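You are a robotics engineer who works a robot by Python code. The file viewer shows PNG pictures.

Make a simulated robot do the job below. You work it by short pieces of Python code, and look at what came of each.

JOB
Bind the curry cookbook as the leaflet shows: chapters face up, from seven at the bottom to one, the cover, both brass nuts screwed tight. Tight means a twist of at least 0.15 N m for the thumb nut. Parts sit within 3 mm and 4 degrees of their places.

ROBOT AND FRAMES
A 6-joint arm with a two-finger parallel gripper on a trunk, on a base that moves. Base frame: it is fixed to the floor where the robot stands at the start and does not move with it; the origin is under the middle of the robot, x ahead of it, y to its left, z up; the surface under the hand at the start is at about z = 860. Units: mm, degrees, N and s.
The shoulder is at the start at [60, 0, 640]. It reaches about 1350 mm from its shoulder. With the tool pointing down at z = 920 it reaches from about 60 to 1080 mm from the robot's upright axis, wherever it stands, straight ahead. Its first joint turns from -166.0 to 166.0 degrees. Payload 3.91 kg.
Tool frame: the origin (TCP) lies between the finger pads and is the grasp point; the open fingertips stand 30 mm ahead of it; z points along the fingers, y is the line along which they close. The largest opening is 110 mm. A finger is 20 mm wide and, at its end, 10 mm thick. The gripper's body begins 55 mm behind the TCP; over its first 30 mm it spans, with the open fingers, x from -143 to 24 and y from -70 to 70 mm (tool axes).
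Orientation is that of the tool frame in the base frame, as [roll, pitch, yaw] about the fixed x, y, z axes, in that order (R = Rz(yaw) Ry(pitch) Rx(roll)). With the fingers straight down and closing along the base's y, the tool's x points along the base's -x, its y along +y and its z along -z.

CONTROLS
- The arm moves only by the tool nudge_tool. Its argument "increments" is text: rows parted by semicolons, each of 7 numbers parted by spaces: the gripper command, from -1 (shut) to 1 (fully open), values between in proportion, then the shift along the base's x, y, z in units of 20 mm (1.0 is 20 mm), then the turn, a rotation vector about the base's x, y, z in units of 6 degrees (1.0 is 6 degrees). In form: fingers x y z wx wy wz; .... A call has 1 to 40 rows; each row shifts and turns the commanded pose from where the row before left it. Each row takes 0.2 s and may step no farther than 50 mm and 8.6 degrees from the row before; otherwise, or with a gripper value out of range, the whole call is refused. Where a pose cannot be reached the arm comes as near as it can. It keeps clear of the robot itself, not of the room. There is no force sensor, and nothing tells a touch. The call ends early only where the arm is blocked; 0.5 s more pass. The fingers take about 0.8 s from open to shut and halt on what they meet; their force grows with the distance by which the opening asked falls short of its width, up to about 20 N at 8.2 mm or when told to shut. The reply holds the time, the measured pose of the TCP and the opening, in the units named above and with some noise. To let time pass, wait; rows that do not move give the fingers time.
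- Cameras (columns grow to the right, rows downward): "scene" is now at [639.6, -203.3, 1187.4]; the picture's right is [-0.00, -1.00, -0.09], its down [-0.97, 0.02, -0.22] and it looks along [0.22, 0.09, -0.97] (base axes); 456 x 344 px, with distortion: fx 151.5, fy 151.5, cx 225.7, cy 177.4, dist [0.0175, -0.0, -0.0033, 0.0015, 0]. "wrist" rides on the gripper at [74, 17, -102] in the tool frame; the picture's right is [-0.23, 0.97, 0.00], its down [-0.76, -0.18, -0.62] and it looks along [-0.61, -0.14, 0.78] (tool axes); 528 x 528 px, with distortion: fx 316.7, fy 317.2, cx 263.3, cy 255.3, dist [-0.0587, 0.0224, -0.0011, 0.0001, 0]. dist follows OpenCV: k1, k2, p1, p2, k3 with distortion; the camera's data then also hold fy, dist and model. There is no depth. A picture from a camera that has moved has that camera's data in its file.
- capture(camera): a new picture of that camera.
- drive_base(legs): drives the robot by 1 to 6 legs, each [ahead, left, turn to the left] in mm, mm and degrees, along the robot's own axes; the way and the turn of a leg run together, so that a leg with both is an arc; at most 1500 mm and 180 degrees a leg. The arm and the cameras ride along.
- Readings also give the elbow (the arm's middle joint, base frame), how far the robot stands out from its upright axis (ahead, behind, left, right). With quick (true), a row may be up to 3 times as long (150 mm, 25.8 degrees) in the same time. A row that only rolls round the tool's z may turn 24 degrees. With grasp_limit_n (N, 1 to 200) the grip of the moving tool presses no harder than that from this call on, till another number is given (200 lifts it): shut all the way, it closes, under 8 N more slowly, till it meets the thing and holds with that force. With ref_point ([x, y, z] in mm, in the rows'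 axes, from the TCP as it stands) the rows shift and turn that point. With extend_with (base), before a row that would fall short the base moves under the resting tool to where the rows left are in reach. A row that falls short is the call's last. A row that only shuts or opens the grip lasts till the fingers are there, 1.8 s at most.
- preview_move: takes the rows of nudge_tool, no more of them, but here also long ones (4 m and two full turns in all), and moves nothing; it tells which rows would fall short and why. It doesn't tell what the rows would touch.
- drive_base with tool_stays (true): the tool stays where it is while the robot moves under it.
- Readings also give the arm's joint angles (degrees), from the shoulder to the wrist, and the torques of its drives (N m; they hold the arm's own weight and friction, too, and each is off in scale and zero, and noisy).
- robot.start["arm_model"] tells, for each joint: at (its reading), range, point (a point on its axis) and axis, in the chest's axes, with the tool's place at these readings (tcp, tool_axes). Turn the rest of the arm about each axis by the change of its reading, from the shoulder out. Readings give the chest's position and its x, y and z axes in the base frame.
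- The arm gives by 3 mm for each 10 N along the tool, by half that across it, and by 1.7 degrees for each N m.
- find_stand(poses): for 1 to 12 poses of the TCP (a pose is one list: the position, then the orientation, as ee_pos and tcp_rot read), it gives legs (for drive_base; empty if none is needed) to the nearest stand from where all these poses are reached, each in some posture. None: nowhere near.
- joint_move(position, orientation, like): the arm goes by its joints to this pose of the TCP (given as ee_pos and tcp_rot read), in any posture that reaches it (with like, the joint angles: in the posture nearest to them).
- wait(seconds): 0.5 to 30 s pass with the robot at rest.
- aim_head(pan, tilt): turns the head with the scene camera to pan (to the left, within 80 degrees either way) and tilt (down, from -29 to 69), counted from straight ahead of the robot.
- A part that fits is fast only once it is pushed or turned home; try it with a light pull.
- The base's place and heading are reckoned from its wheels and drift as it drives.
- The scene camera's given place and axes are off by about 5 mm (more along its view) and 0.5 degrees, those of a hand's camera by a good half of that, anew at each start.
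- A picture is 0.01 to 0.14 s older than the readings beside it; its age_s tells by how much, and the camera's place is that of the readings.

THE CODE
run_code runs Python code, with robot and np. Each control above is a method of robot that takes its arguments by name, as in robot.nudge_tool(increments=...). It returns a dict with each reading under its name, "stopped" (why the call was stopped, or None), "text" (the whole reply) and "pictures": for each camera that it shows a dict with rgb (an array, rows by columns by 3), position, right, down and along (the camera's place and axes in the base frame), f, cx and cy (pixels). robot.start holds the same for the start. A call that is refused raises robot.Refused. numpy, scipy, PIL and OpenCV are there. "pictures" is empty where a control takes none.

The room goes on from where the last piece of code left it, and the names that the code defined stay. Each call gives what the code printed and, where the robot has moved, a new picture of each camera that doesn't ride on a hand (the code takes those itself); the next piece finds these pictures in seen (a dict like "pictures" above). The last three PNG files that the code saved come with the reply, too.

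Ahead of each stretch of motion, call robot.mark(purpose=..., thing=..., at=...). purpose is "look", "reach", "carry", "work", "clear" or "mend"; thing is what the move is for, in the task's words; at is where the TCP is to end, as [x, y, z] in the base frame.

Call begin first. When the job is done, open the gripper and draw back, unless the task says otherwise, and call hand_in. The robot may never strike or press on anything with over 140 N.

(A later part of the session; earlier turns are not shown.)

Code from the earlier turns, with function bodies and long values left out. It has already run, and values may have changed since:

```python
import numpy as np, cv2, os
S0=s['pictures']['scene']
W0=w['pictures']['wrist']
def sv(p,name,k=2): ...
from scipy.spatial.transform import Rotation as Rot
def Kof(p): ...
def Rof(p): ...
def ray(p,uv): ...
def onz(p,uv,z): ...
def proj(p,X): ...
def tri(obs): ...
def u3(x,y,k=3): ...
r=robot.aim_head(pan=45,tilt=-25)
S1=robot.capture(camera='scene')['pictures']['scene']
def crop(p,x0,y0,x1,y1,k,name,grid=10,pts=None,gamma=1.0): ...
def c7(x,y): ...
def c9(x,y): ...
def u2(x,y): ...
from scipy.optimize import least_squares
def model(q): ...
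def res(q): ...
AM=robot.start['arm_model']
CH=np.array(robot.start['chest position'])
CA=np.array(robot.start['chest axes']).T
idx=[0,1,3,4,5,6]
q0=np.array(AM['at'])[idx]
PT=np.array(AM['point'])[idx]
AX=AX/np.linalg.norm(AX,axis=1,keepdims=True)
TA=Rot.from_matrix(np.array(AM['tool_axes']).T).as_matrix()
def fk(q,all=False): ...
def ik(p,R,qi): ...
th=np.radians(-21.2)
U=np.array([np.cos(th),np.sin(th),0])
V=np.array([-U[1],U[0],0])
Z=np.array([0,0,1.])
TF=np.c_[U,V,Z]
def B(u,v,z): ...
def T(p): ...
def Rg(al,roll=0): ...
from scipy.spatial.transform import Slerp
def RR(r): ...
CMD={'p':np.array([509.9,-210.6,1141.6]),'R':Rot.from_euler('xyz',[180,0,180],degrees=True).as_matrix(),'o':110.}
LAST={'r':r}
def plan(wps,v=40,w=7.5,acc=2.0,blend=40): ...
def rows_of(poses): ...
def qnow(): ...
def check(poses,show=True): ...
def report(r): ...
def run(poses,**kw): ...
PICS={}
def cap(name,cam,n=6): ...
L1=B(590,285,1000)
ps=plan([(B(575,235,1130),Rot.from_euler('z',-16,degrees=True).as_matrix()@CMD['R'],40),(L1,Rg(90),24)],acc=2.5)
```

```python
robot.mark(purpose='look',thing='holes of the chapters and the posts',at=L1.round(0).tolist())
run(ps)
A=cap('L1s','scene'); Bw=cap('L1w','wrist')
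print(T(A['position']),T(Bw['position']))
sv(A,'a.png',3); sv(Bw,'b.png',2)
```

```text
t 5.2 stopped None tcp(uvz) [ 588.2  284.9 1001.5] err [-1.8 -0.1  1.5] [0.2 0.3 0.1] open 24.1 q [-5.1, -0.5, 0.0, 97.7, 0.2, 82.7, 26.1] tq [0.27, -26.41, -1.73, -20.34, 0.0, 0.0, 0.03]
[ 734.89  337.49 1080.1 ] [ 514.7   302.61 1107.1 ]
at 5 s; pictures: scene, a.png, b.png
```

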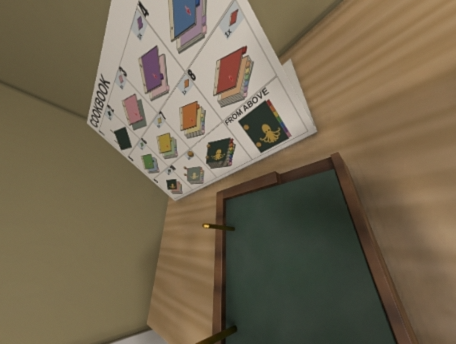

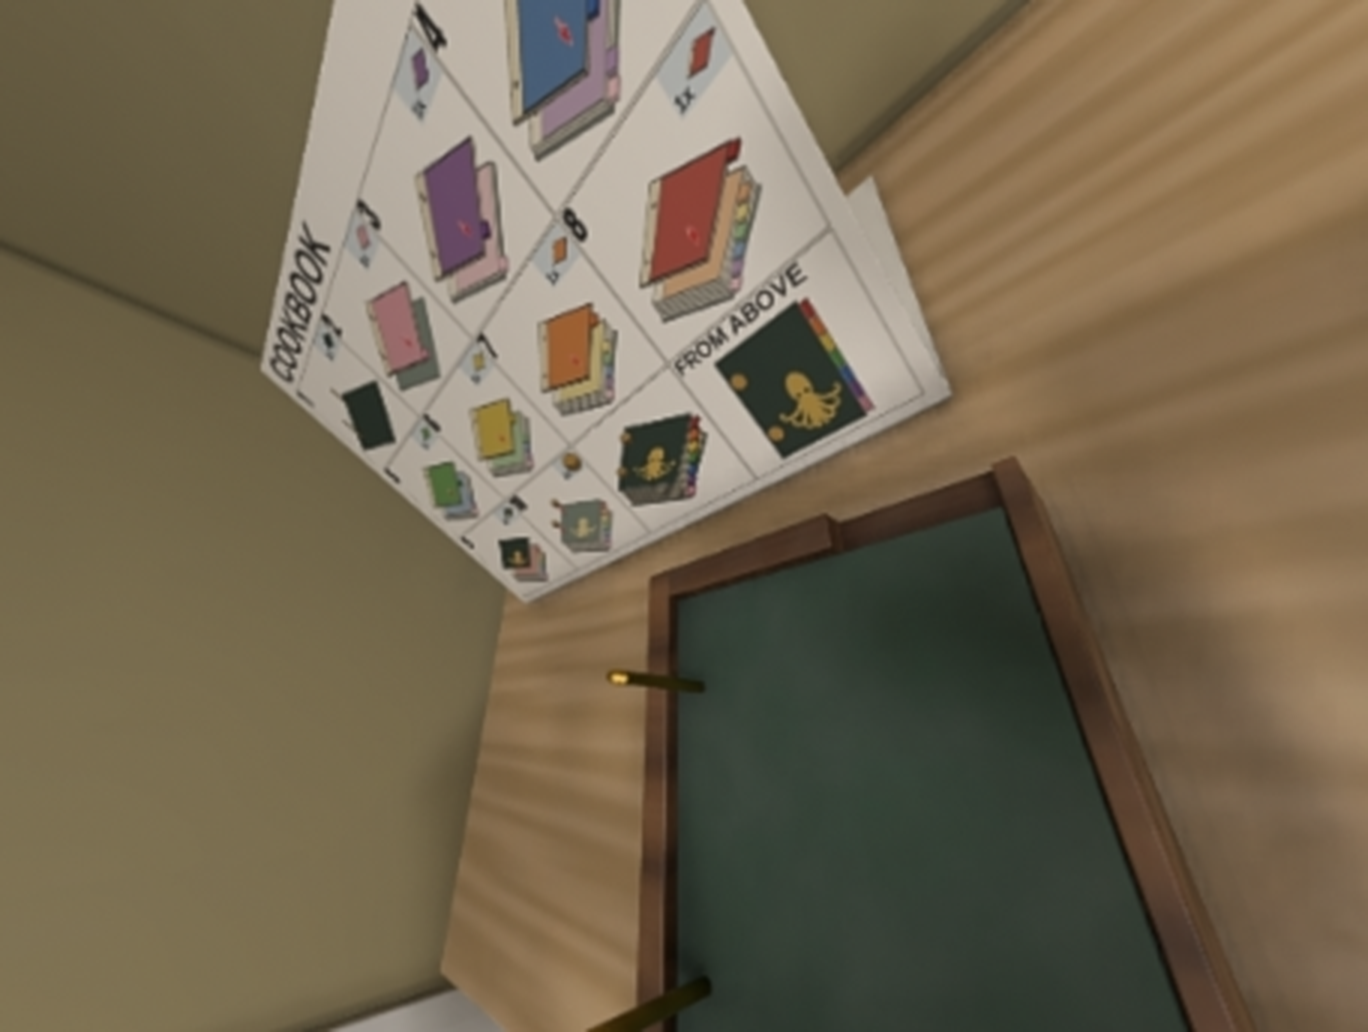

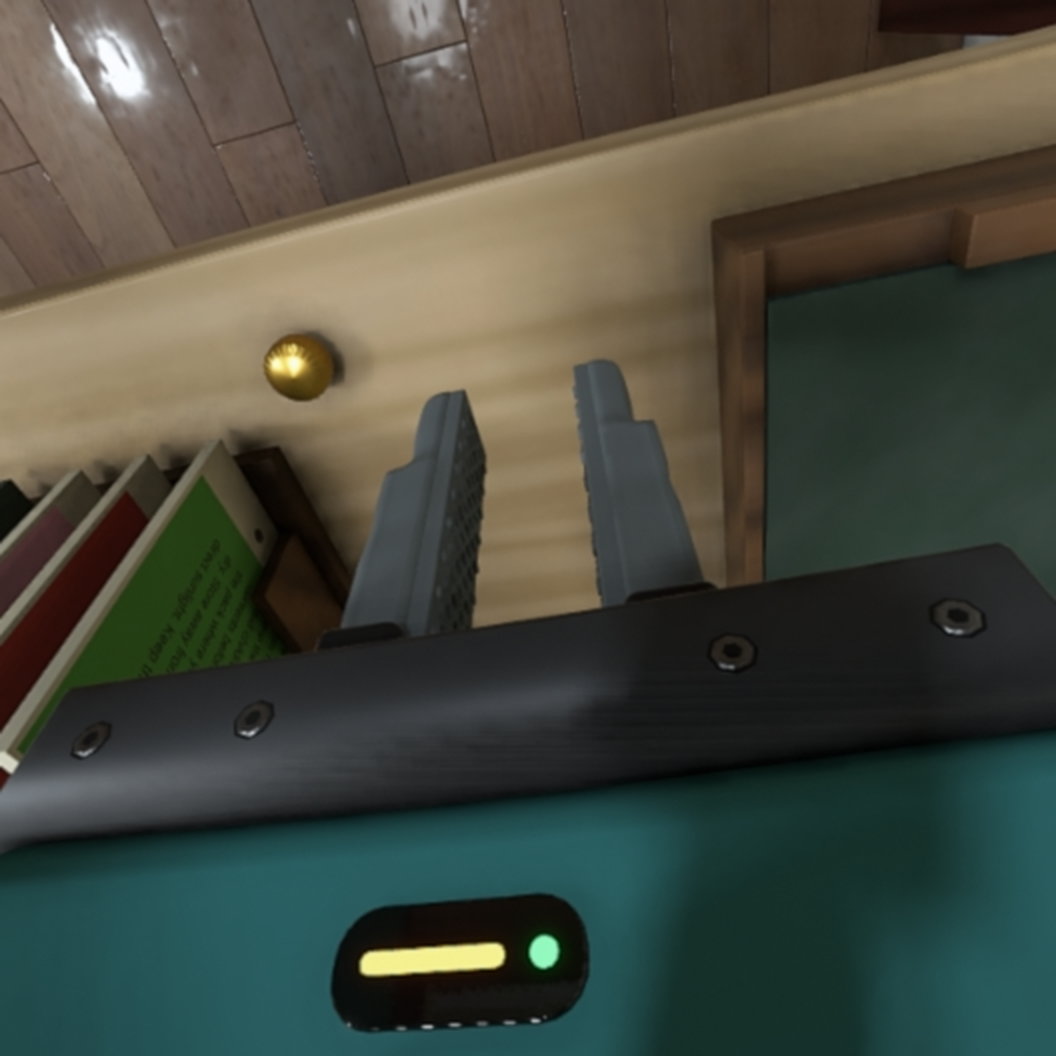

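```python
r=robot.aim_head(pan=35,tilt=5); report(r); print(r['stands out'])
A=cap('L1s2','scene'); sv(A,'a.png',3)
r=robot.aim_head(pan=-22,tilt=-8); report(r); print(r['stands out'])
A=cap('L1s3','scene'); sv(A,'b.png',3)
cap('L1w2','wrist')
print(T(PICS['L1w2']['position']))
```

```text
t 6.6 stopped None tcp(uvz) [ 588.4  285.  1001.3] err [-1.6 -0.   1.3] [0.2 0.3 0.1] open 24.1 q [-5.1, -0.4, 0.0, 97.7, 0.2, 82.7, 26.1] tq [0.24, -27.18, -1.51, -20.03, 0.03, -0.09, 0.01]
[790.0, 305.0, 305.0, 305.0]
t 8.2 stopped None tcp(uvz) [ 588.4  285.  1001.3] err [-1.6 -0.   1.3] [0.2 0.3 0.1] open 24.1 q [-5.1, -0.4, 0.0, 97.7, 0.2, 82.7, 26.1] tq [0.03, -27.36, -1.36, -20.05, -0.09, -0.06, 0.0]
[780.0, 305.0, 305.0, 305.0]
[ 514.95  302.81 1107.  ]
at 8 s; pictures: scene, a.png, b.png
```

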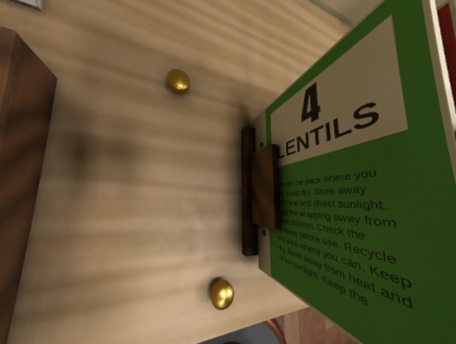

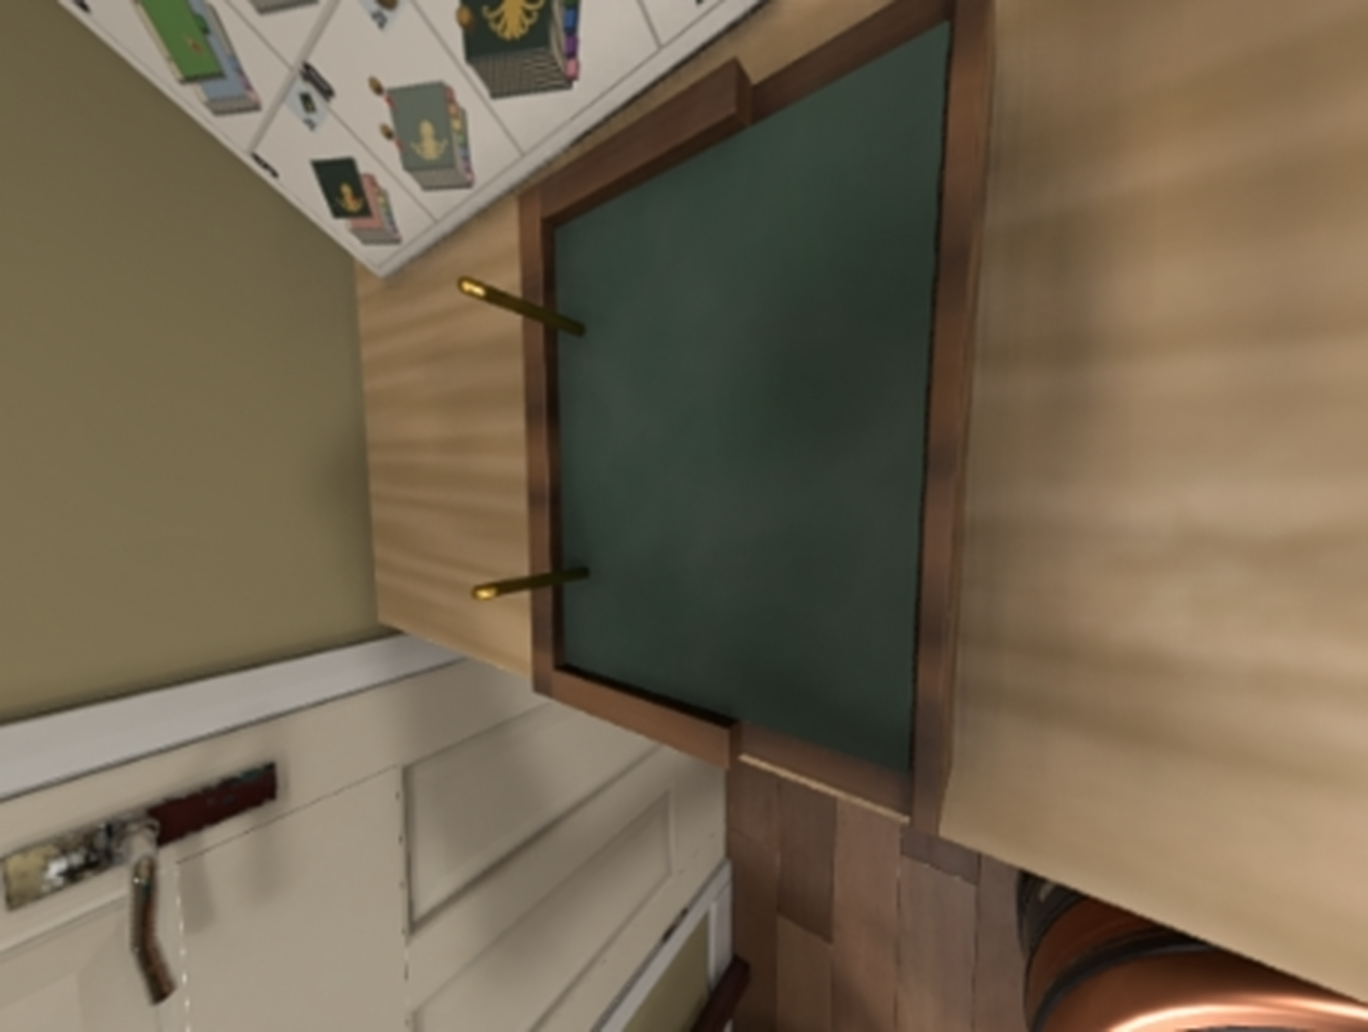

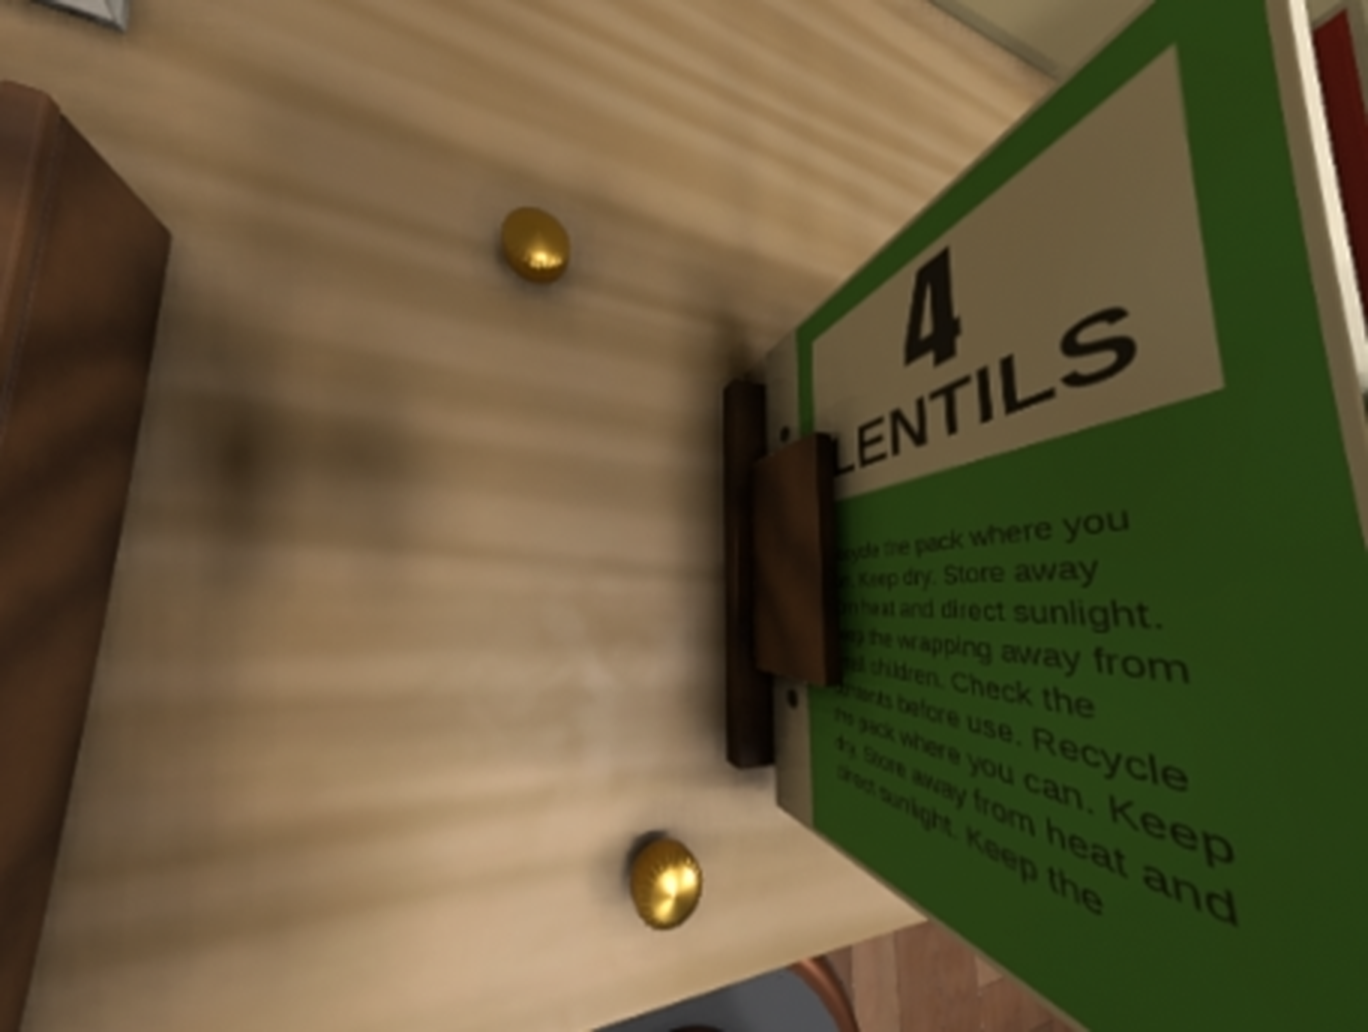

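```python
crop(PICS['L1s3'],195,100,305,320,5,'a.png',gamma=0.6)
crop(PICS['L1w2'],60,150,200,340,6,'b.png',gamma=0.6)
crop(PICS['L1s2'],140,55,260,245,6,'c.png',gamma=0.6)
```

```text
at 8 s; pictures: a.png, b.png, c.png
```

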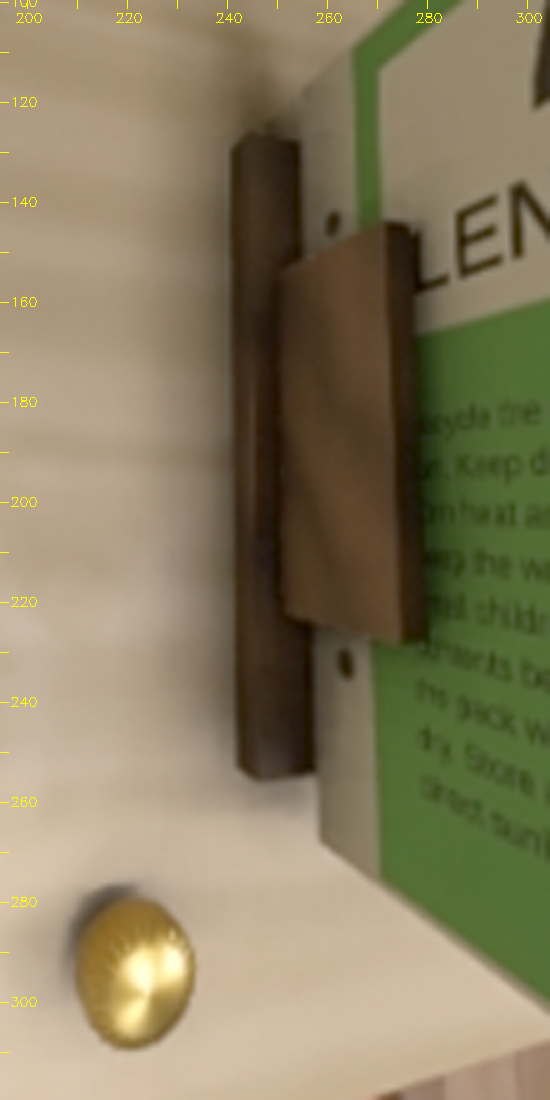

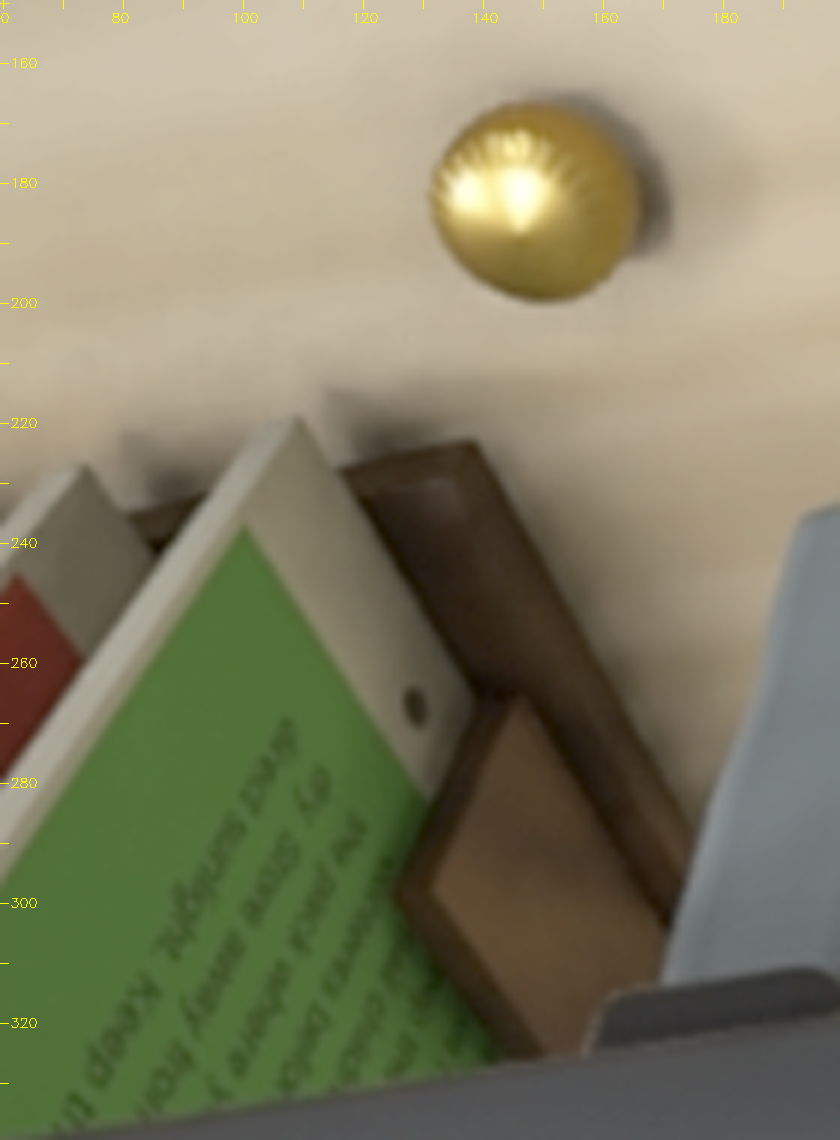

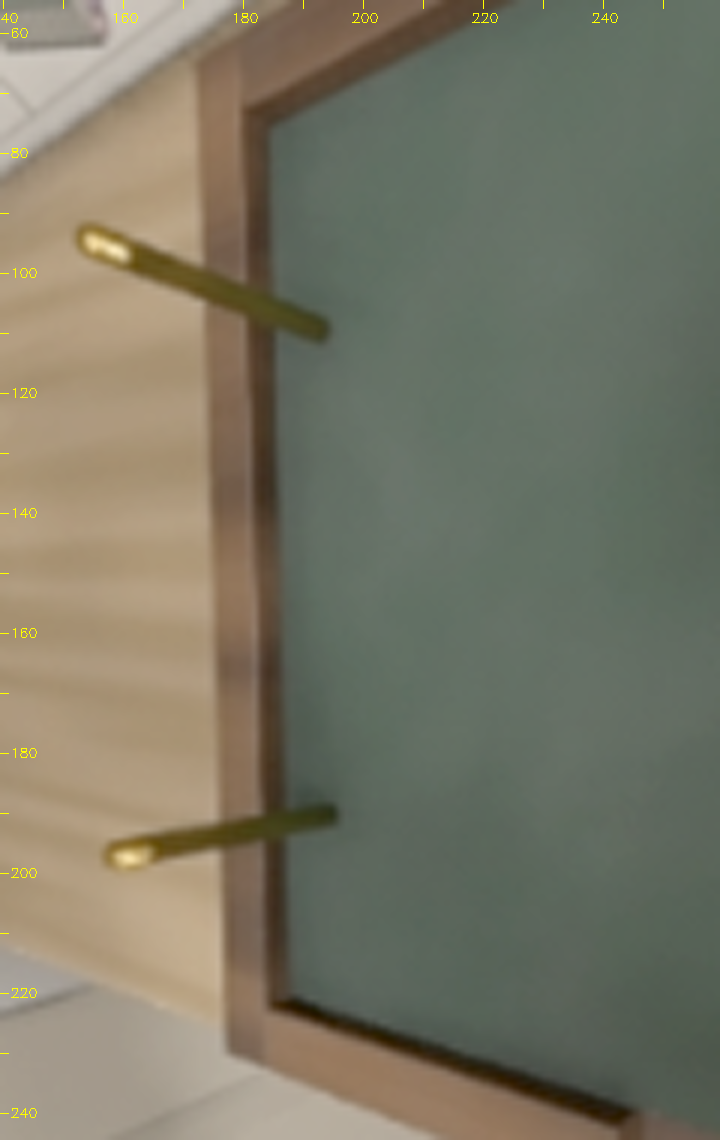

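```python
def cc(x0,y0,k): return lambda x,y:[(x+.5)/k-.5+x0,(y+.5)/k-.5+y0]
a_=cc(195,100,5); b_=cc(60,150,6); c_=cc(140,55,6); d_=cc(320,130,6); e_=cc(140,135,4); f_=cc(170,120,7)
OBS={
'postF tip':{'S0':c7(292,175),'S1':c9(255,263),'L1s':u3(617,677),'L1s2':c_(92,240)},
'postN tip':{'S0':c7(53,501),'S1':c9(166,561),'L1s2':c_(120,857)},
'postF base':{'S0':c7(503,303),'S1':c9(360,301),'L1s':u3(700,687),'L1s2':c_(319,330)},
'postN base':{'S0':c7(313,588),'S1':c9(283,586),'L1s':u3(703,987),'L1s2':c_(329,814)},
'cover FR':{'S0':c7(913,300),'S1':c9(686,170),'L1s':u3(1003,506),'L1s2':u3(949,20)},
'cover NR':{'S0':c7(578,880),'S1':c9(524,838),'L1s2':u3(909,772),'L1w2':u2(768,299)},
'cover FL':{'S0':c7(537,182),'S1':c9(367,192),'L1s':u3(677,601),'L1s2':c_(270,127)},
'bot FR':{'S0':c7(1033,352),'S1':c9(790,177),'L1s3':u3(172,237)},
'rim NL':{'S0':c7(82,730),'S1':c9(178,733),'L1s2':c_(227,1052)},
'rim FL':{'S0':c7(510,115),'S1':c9(343,148),'L1s':u3(650,579),'L1s2':c_(195,66)},
'nutN':{'S1':u3(961,797),'W0':u2(829,328),'L1s3':a_(135,973),'L1w2':b_(536,201)},
'nutF':{'S0':u3(565,333),'S1':u3(925,436),'L1s3':u3(535,245)},
'holeN':{'L1s3':a_(346,663),'L1w2':b_(415,707)},
'green nb':{'L1s3':a_(319,842),'L1w2':b_(297,417),'W0':e_(921,166)},
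'green strip':{'L1s3':a_(380,879),'L1w2':b_(245,526)},
'green nt':{'S0':u3(433,655),'S1':d_(36,876),'L1w2':u2(17,757)},
'red nt':{'S0':f_(52,792),'S1':d_(422,1056),'W0':e_(938,433)},
'leaf br':{'S0':u3(457,262),'S1':u3(803,418),'L1s':u3(952,396),'L1s3':u3(124,31)},
'leaf bl':{'S0':u3(90,168),'S1':u3(589,462),'L1s':u3(527,602),'L1s2':u3(383,279)},
'leaf tl':{'S1':u3(465,292),'L1s':u3(261,369)},
'table nl':{'S1':u3(523,636),'L1s':u3(441,970),'L1s2':u3(378,621)},
'cover nt':{'S0':u3(716,800),'W0':u2(594,470)},
'blue nt':{'S0':u3(830,836),'W0':u2(511,458)},
'orange nt':{'S0':u3(954,893),'W0':u2(426,448)},
'purple nt':{'S0':u3(1092,960),'W0':u2(342,437)},
}
CAL={'scene':np.zeros(6),'wrist':np.zeros(6)}
def cor(p,cal=None):
    c=(CAL if cal is None else cal)[p['cam']]; R=Rof(p); q=dict(p)
    q['position']=p['position']+R.T@c[:3]
    R2=(R.T@Rot.from_rotvec(np.radians(c[3:6])).as_matrix()).T
    q['right'],q['down'],q['along']=R2; return q
def pj(p,X):
    c=(np.asarray(X,float).reshape(-1,3)-p['position'])@Rof(p).T
    x=c[:,0]/c[:,2]; y=c[:,1]/c[:,2]; r2=x*x+y*y; k1,k2,p1,p2,k3=p['dist']
    f=1+k1*r2+k2*r2*r2+k3*r2**3
    return np.c_[p['f']*(x*f+2*p1*x*y+p2*(r2+2*x*x))+p['cx'],p['fy']*(y*f+p1*(r2+2*y*y)+2*p2*x*y)+p['cy']]
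names=list(OBS); X0=np.array([tri([(PICS[k],uv) for k,uv in OBS[n].items()])[0] for n in names])
def res(x):
    cal={'scene':x[:6],'wrist':x[6:12]}; X=x[12:].reshape(-1,3); C={k:cor(PICS[k],cal) for k in PICS}; r=[]
    for n,Xi in zip(names,X):
        for k,uv in OBS[n].items(): r+=list((pj(C[k],Xi)[0]-uv)/0.4)
    return np.r_[r,x[:6]/[4,4,6,.5,.5,.5],x[6:12]/[2.5,2.5,3.5,.3,.3,.3]]
f=least_squares(res,np.r_[np.zeros(12),X0.ravel()],loss='soft_l1')
print(f.x[:12]); print(np.sqrt(np.diag(np.linalg.inv(f.jac.T@f.jac)))[:12])
CAL={'scene':f.x[:6],'wrist':f.x[6:12]}
for n,Xi in zip(names,f.x[12:].reshape(-1,3)):
    print(n,T(Xi).round(1),{k:(pj(cor(PICS[k]),Xi)[0]-uv).round(1).tolist() for k,uv in OBS[n].items()})
```

```text
[ 2.15  1.38  3.21  0.19 -0.55 -0.11 -4.25 -1.24 -2.75  0.05  0.07 -0.02]
[0.84 1.28 0.45 0.08 0.09 0.06 1.39 1.59 1.15 0.23 0.23 0.17]
postF tip [759.2 496.  958.8] {'S0': [0.1, -0.2], 'S1': [-0.1, -0.5], 'L1s': [-0.7, 0.5], 'L1s2': [0.5, -0.1]}
postN tip [650.1 498.4 957.9] {'S0': [0.2, 0.1], 'S1': [-0.1, -0.3], 'L1s2': [-0.2, 0.1]}
postF base [760.9 500.3 903.5] {'S0': [-0.4, 0.3], 'S1': [0.3, 0.3], 'L1s': [-0.2, -0.2], 'L1s2': [0.2, -0.1]}
postN base [650.7 498.8 905.3] {'S0': [-0.5, 0.1], 'S1': [0.0, -0.1], 'L1s': [0.3, -0.2], 'L1s2': [-0.1, 0.2]}
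cover FR [808.7 360.6 902.3] {'S0': [0.2, 0.2], 'S1': [0.0, 0.1], 'L1s': [-0.6, 0.4], 'L1s2': [0.2, -0.1]}
cover NR [601.4 361.9 900.5] {'S0': [0.7, 0.7], 'S1': [-0.0, 0.6], 'L1s2': [-1.9, 0.1], 'L1w2': [-0.1, 0.3]}
cover FL [807.3 515.  904.2] {'S0': [-0.0, -0.3], 'S1': [0.3, -0.2], 'L1s': [0.3, 0.1], 'L1s2': [-0.2, 0.1]}
bot FR [822.6 350.9 862.4] {'S0': [-0.1, 0.3], 'S1': [0.2, -0.2], 'L1s3': [-0.0, -0.1]}
rim NL [586.5 531.8 910.7] {'S0': [-0.1, -0.0], 'S1': [-0.3, 0.0], 'L1s2': [0.3, -0.1]}
rim FL [825.2 535.3 908. ] {'S0': [-0.5, -0.1], 'S1': [0.0, -0.1], 'L1s': [-0.0, -0.4], 'L1s2': [0.4, 0.2]}
nutN [601.2 182.7 867.8] {'S1': [-0.1, 1.7], 'W0': [-1.2, -0.2], 'L1s3': [-0.1, 0.2], 'L1w2': [0.4, 0.4]}
nutF [849.8 242.1 870.2] {'S0': [-0.1, 0.1], 'S1': [0.0, -0.1], 'L1s3': [-0.0, -0.0]}
holeN [669.3 134.1 883.7] {'L1s3': [-0.1, -0.0], 'L1w2': [-0.0, 0.0]}
green nb [623.7 133.6 870. ] {'L1s3': [0.3, -0.6], 'L1w2': [0.0, 0.1], 'W0': [0.7, -0.8]}
green strip [625.8 135.2 895.6] {'L1s3': [-0.1, 0.0], 'L1w2': [-0.0, 0.0]}
green nt [ 626.8  136.5 1022.3] {'S0': [-0.6, -0.8], 'S1': [0.2, -0.8], 'L1w2': [-0.3, -0.3]}
red nt [ 625.9   95.  1020.5] {'S0': [-0.0, 0.1], 'S1': [-0.1, -0.0], 'W0': [-0.1, 0.0]}
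leaf br [891.1 370.8 858.9] {'S0': [1.0, 0.5], 'S1': [0.1, 0.1], 'L1s': [0.1, -0.6], 'L1s3': [-0.3, 0.1]}
leaf bl [874.5 800.9 858.5] {'S0': [0.4, 0.0], 'S1': [0.3, 0.1], 'L1s': [-0.5, 0.1], 'L1s2': [-0.3, 0.0]}
leaf tl [1016.9  789.8 1121.8] {'S1': [0.2, -0.1], 'L1s': [-0.1, 0.1]}
table nl [556.2 857.2 857.5] {'S1': [-0.6, -0.3], 'L1s': [-0.1, 0.1], 'L1s2': [0.4, -0.1]}
cover nt [ 623.4   24.1 1025.7] {'S0': [1.2, 0.0], 'W0': [0.7, -0.1]}
blue nt [ 626.   -11.5 1020.2] {'S0': [0.3, -0.0], 'W0': [0.3, -0.1]}
orange nt [ 626.1  -48.1 1020.1] {'S0': [0.1, -0.0], 'W0': [0.1, -0.1]}
purple nt [ 625.4  -83.8 1020.7] {'S0': [-0.4, 0.1], 'W0': [-0.4, 0.2]}
at 8 s; pictures: none, as the robot has not moved
```

```python
crop(PICS['L1w2'],180,165,360,330,6,'a.png')
crop(PICS['W0b'],365,145,500,295,7,'b.png')
crop(PICS['W0b'],40,200,180,350,7,'c.png')
for k,p in PICS.items():
    rd=p['read']; R=RR(rd)
    print(k,R.T@(p['position']-np.array(rd['ee_pos'])),np.round(Rof(p)@R,4).tolist())
```

```text
S0 [-129.8     7.42  -45.71] [[0.0002, -0.996, 0.0893], [0.9748, 0.0201, 0.2224], [-0.2233, 0.0871, 0.9708]]
W0 [  72.3    17.32 -104.43] [[-0.2277, 0.9737, -0.0027], [-0.7626, -0.18, -0.6212], [-0.6054, -0.1394, 0.7836]]
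S1 [-146.5   52.6  -78.3] [[0.0015, -0.7061, 0.7081], [0.9076, 0.2983, 0.2954], [-0.4198, 0.6423, 0.6413]]
W0b [  72.2   17.4 -104.5] [[-0.2277, 0.9737, -0.0013], [-0.7633, -0.1793, -0.6206], [-0.6046, -0.1404, 0.7841]]
S1b [-146.5   52.6  -78.3] [[0.0015, -0.7061, 0.7081], [0.9076, 0.2983, 0.2954], [-0.4198, 0.6423, 0.6413]]
L1s [-146.38   52.63  -79.18] [[-0.0015, -0.707, 0.7072], [0.9065, 0.2976, 0.2995], [-0.4222, 0.6415, 0.6404]]
L1w [  74.     18.22 -105.15] [[-0.2259, 0.9742, -0.0], [-0.7617, -0.1766, -0.6234], [-0.6073, -0.1408, 0.7819]]
L1s2 [-101.04   54.83  -53.44] [[-0.0011, -0.8193, 0.5734], [0.9963, -0.0505, -0.0702], [0.0865, 0.5712, 0.8163]]
L1s3 [-122.05  -33.45  -49.06] [[0.0004, -0.9268, -0.3756], [0.9901, -0.0523, 0.1301], [-0.1402, -0.3719, 0.9176]]
L1w2 [  73.95   18.35 -105.25] [[-0.2258, 0.9742, 0.0002], [-0.7619, -0.1765, -0.6232], [-0.6071, -0.1409, 0.782]]
at 8 s; pictures: a.png, b.png, c.png
```

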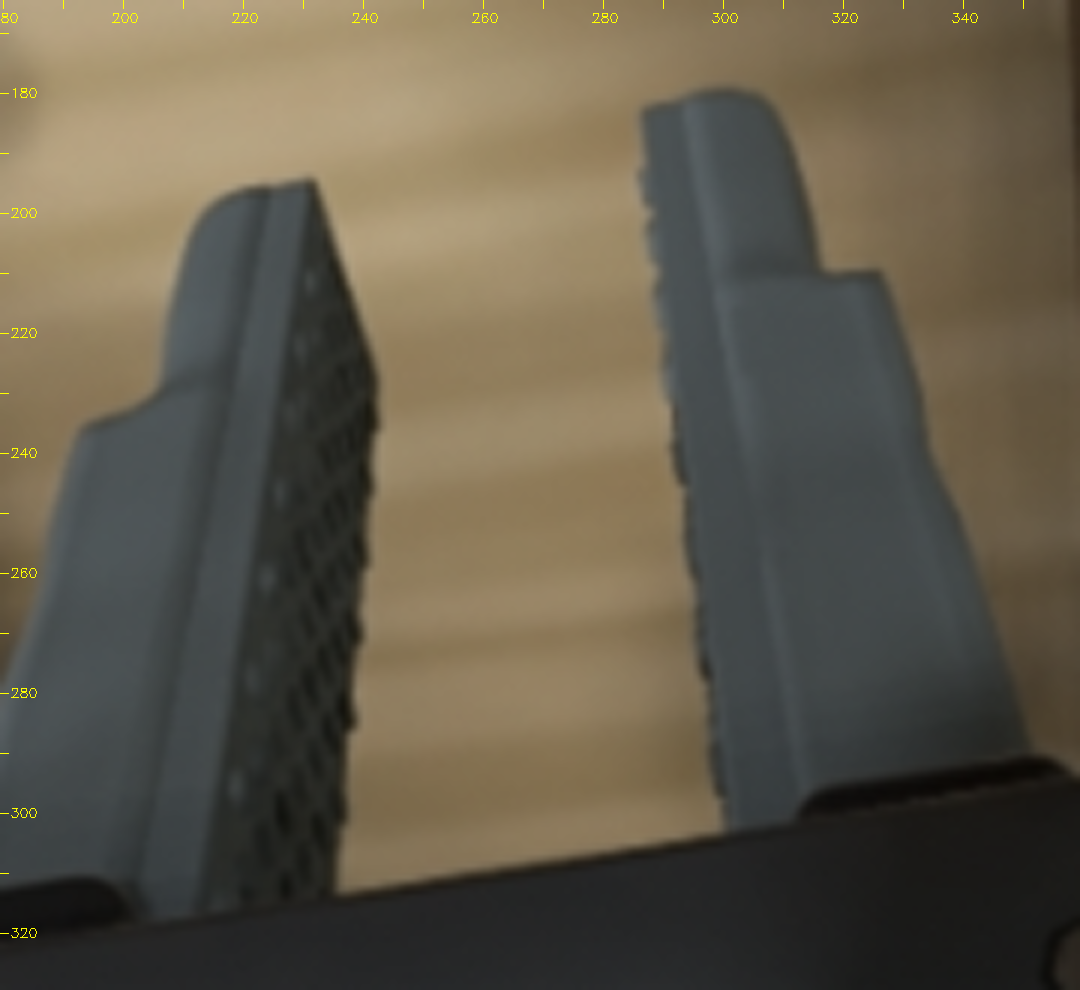

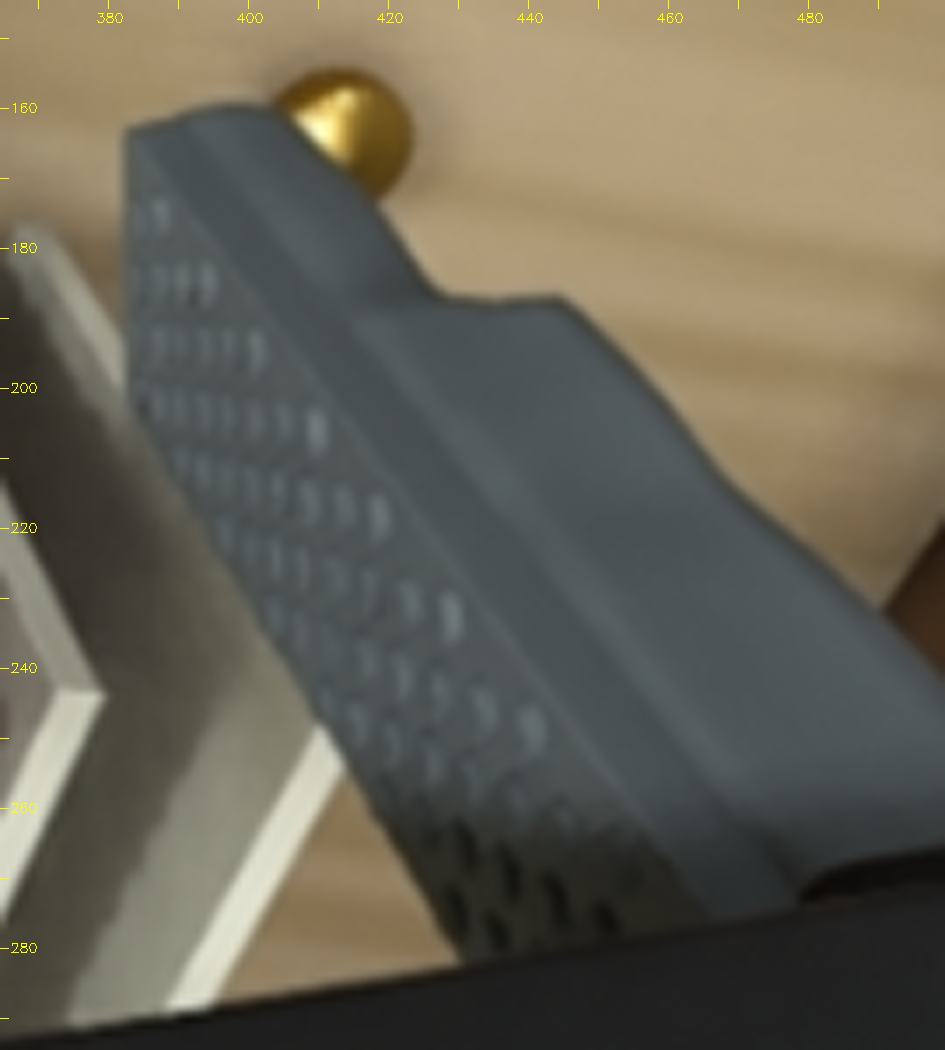

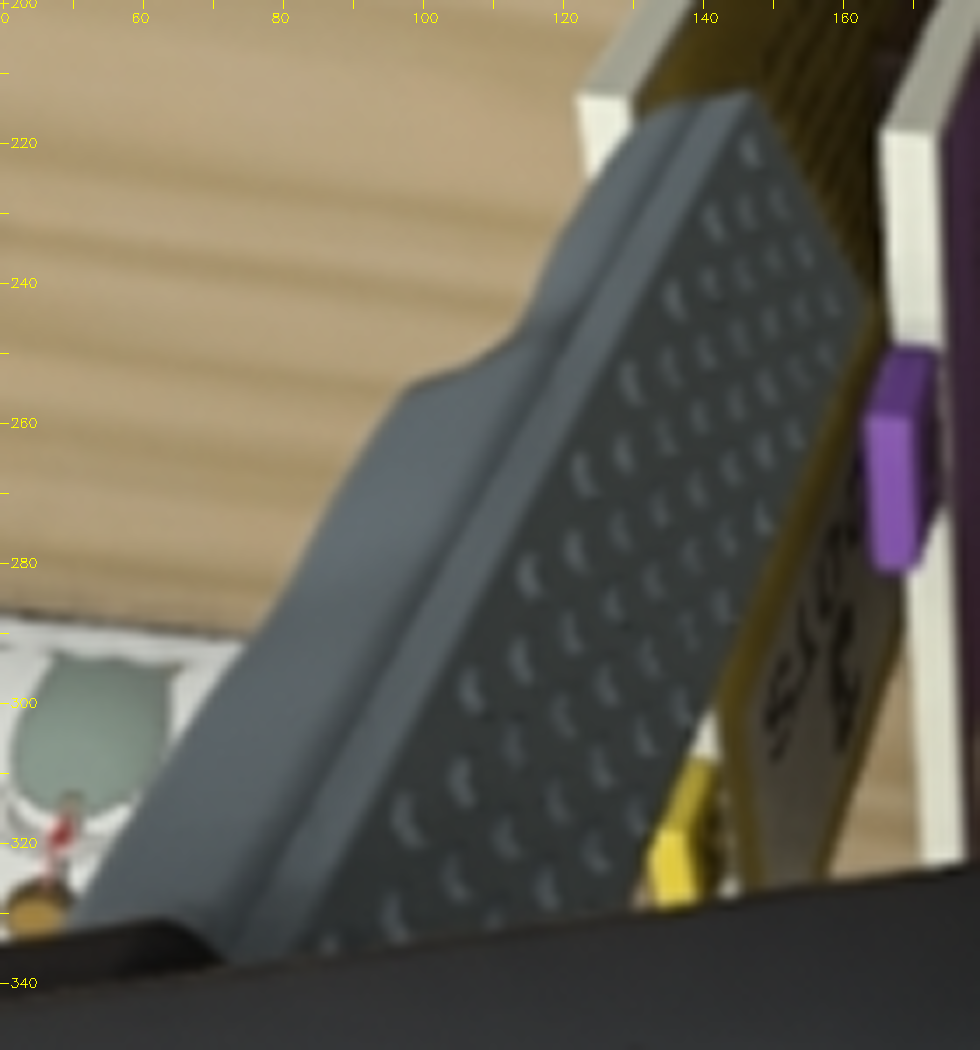

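```python
ga=cc(180,165,6); gb=cc(365,145,7); gc=cc(40,200,7)
FO=[(24.1,+1,+1,ga(641,106)),(24.1,-1,+1,ga(314,177)),(24.1,-1,-1,ga(378,374)),(110.1,1,1,gb(124,130)),(110.1,1,-1,gb(126,398)),(110.1,-1,1,gc(751,88)),(110.1,-1,-1,gc(867,305))]
FL=[(24.1,1,1,ga(727,830)),(24.1,-1,1,ga(195,915)),(24.1,-1,-1,ga(335,895)),(110.1,1,1,gb(708,920)),(110.1,1,-1,gb(465,963)),(110.1,-1,1,gc(282,958)),(110.1,-1,-1,gc(612,912))]
Rw0=Rot.from_matrix(np.array([[-0.2265,0.974,-0.0005],[-0.7625,-0.178,-0.622],[-0.606,-0.1405,0.783]])).as_matrix()
def wcam(x):
    q=dict(PICS['W0']); q['position']=np.array([74,17,-102.])+x[:3]
    q['right'],q['down'],q['along']=Rw0@Rot.from_rotvec(np.radians(x[3:6])).as_matrix().T; return q
def res(x):
    q=wcam(x); r=[]
    for o,sy,sx,uv in FO: r+=list((pj(q,[sx*x[6],sy*(o/2+x[7]),30])[0]-uv)/0.3)
    for (o,sy,sx,uv),z in zip(FL,x[8:]): r+=list((pj(q,[sx*x[6],sy*(o/2+x[7]),z])[0]-uv)/0.5)
    return np.r_[r,x[3:6]/0.4,x[7]/0.5,(x[6]-10)/1]
f=least_squares(res,np.r_[np.zeros(6),10,0,np.full(7,-10.)])
print(f.x, f.fun.round(1)); print(np.sqrt(np.diag(np.linalg.inv(f.jac.T@f.jac)))[:8]); WF=f.x[:6].copy()
q=wcam(f.x); print(q['position'],Rof(q))
def onplane(p,uv,n,d):
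    r=ray(p,uv); n=np.array(n,float); t=(d-p['position']@n)/(r@n); return p['position']+r*t[:,None]
print('finger outline',onplane(q,[ga(775,105),ga(820,272),ga(880,272),ga(928,450),ga(1030,755),ga(1075,775)],[1,0,0],10))
print('housing',onplane(q,[u2(1005,545),u2(65,688),u2(520,620)],[0,0,1],-55))
```

```text
[ -0.08  -0.2   -0.22   0.07  -0.16  -0.29   9.56   0.67 -43.24 -43.45 -26.04 -43.1  -25.79 -43.41 -26.33] [-1.3  1.5  0.4 -0.6  0.6  2.   0.9 -0.1 -0.4 -1.8  0.8 -0.5 -0.8 -0.6  0.9 -0.1 -0.2 -0.  -0.9 -0.1  0.  -0.  -0.5  0.3 -0.7 -0.4  1.2  0.5  0.2
 -0.4 -0.7  1.3 -0.4]
[0.27 0.2  0.36 0.06 0.12 0.08 0.06 0.08]
[  73.92   16.8  -102.22] [[-0.22  0.98  0.  ]
 [-0.76 -0.17 -0.62]
 [-0.61 -0.14  0.78]]
finger outline [[ 10.    22.59  25.21]
 [ 10.    22.73   1.46]
 [ 10.    26.3    0.13]
 [ 10.    25.98 -18.6 ]
 [ 10.    26.48 -42.02]
 [ 10.    28.11 -43.63]]
housing [[ 21.85  55.27 -55.  ]
 [ 21.97 -55.56 -55.  ]
 [ 22.24   4.24 -55.  ]]
at 8 s; pictures: none, as the robot has not moved
```

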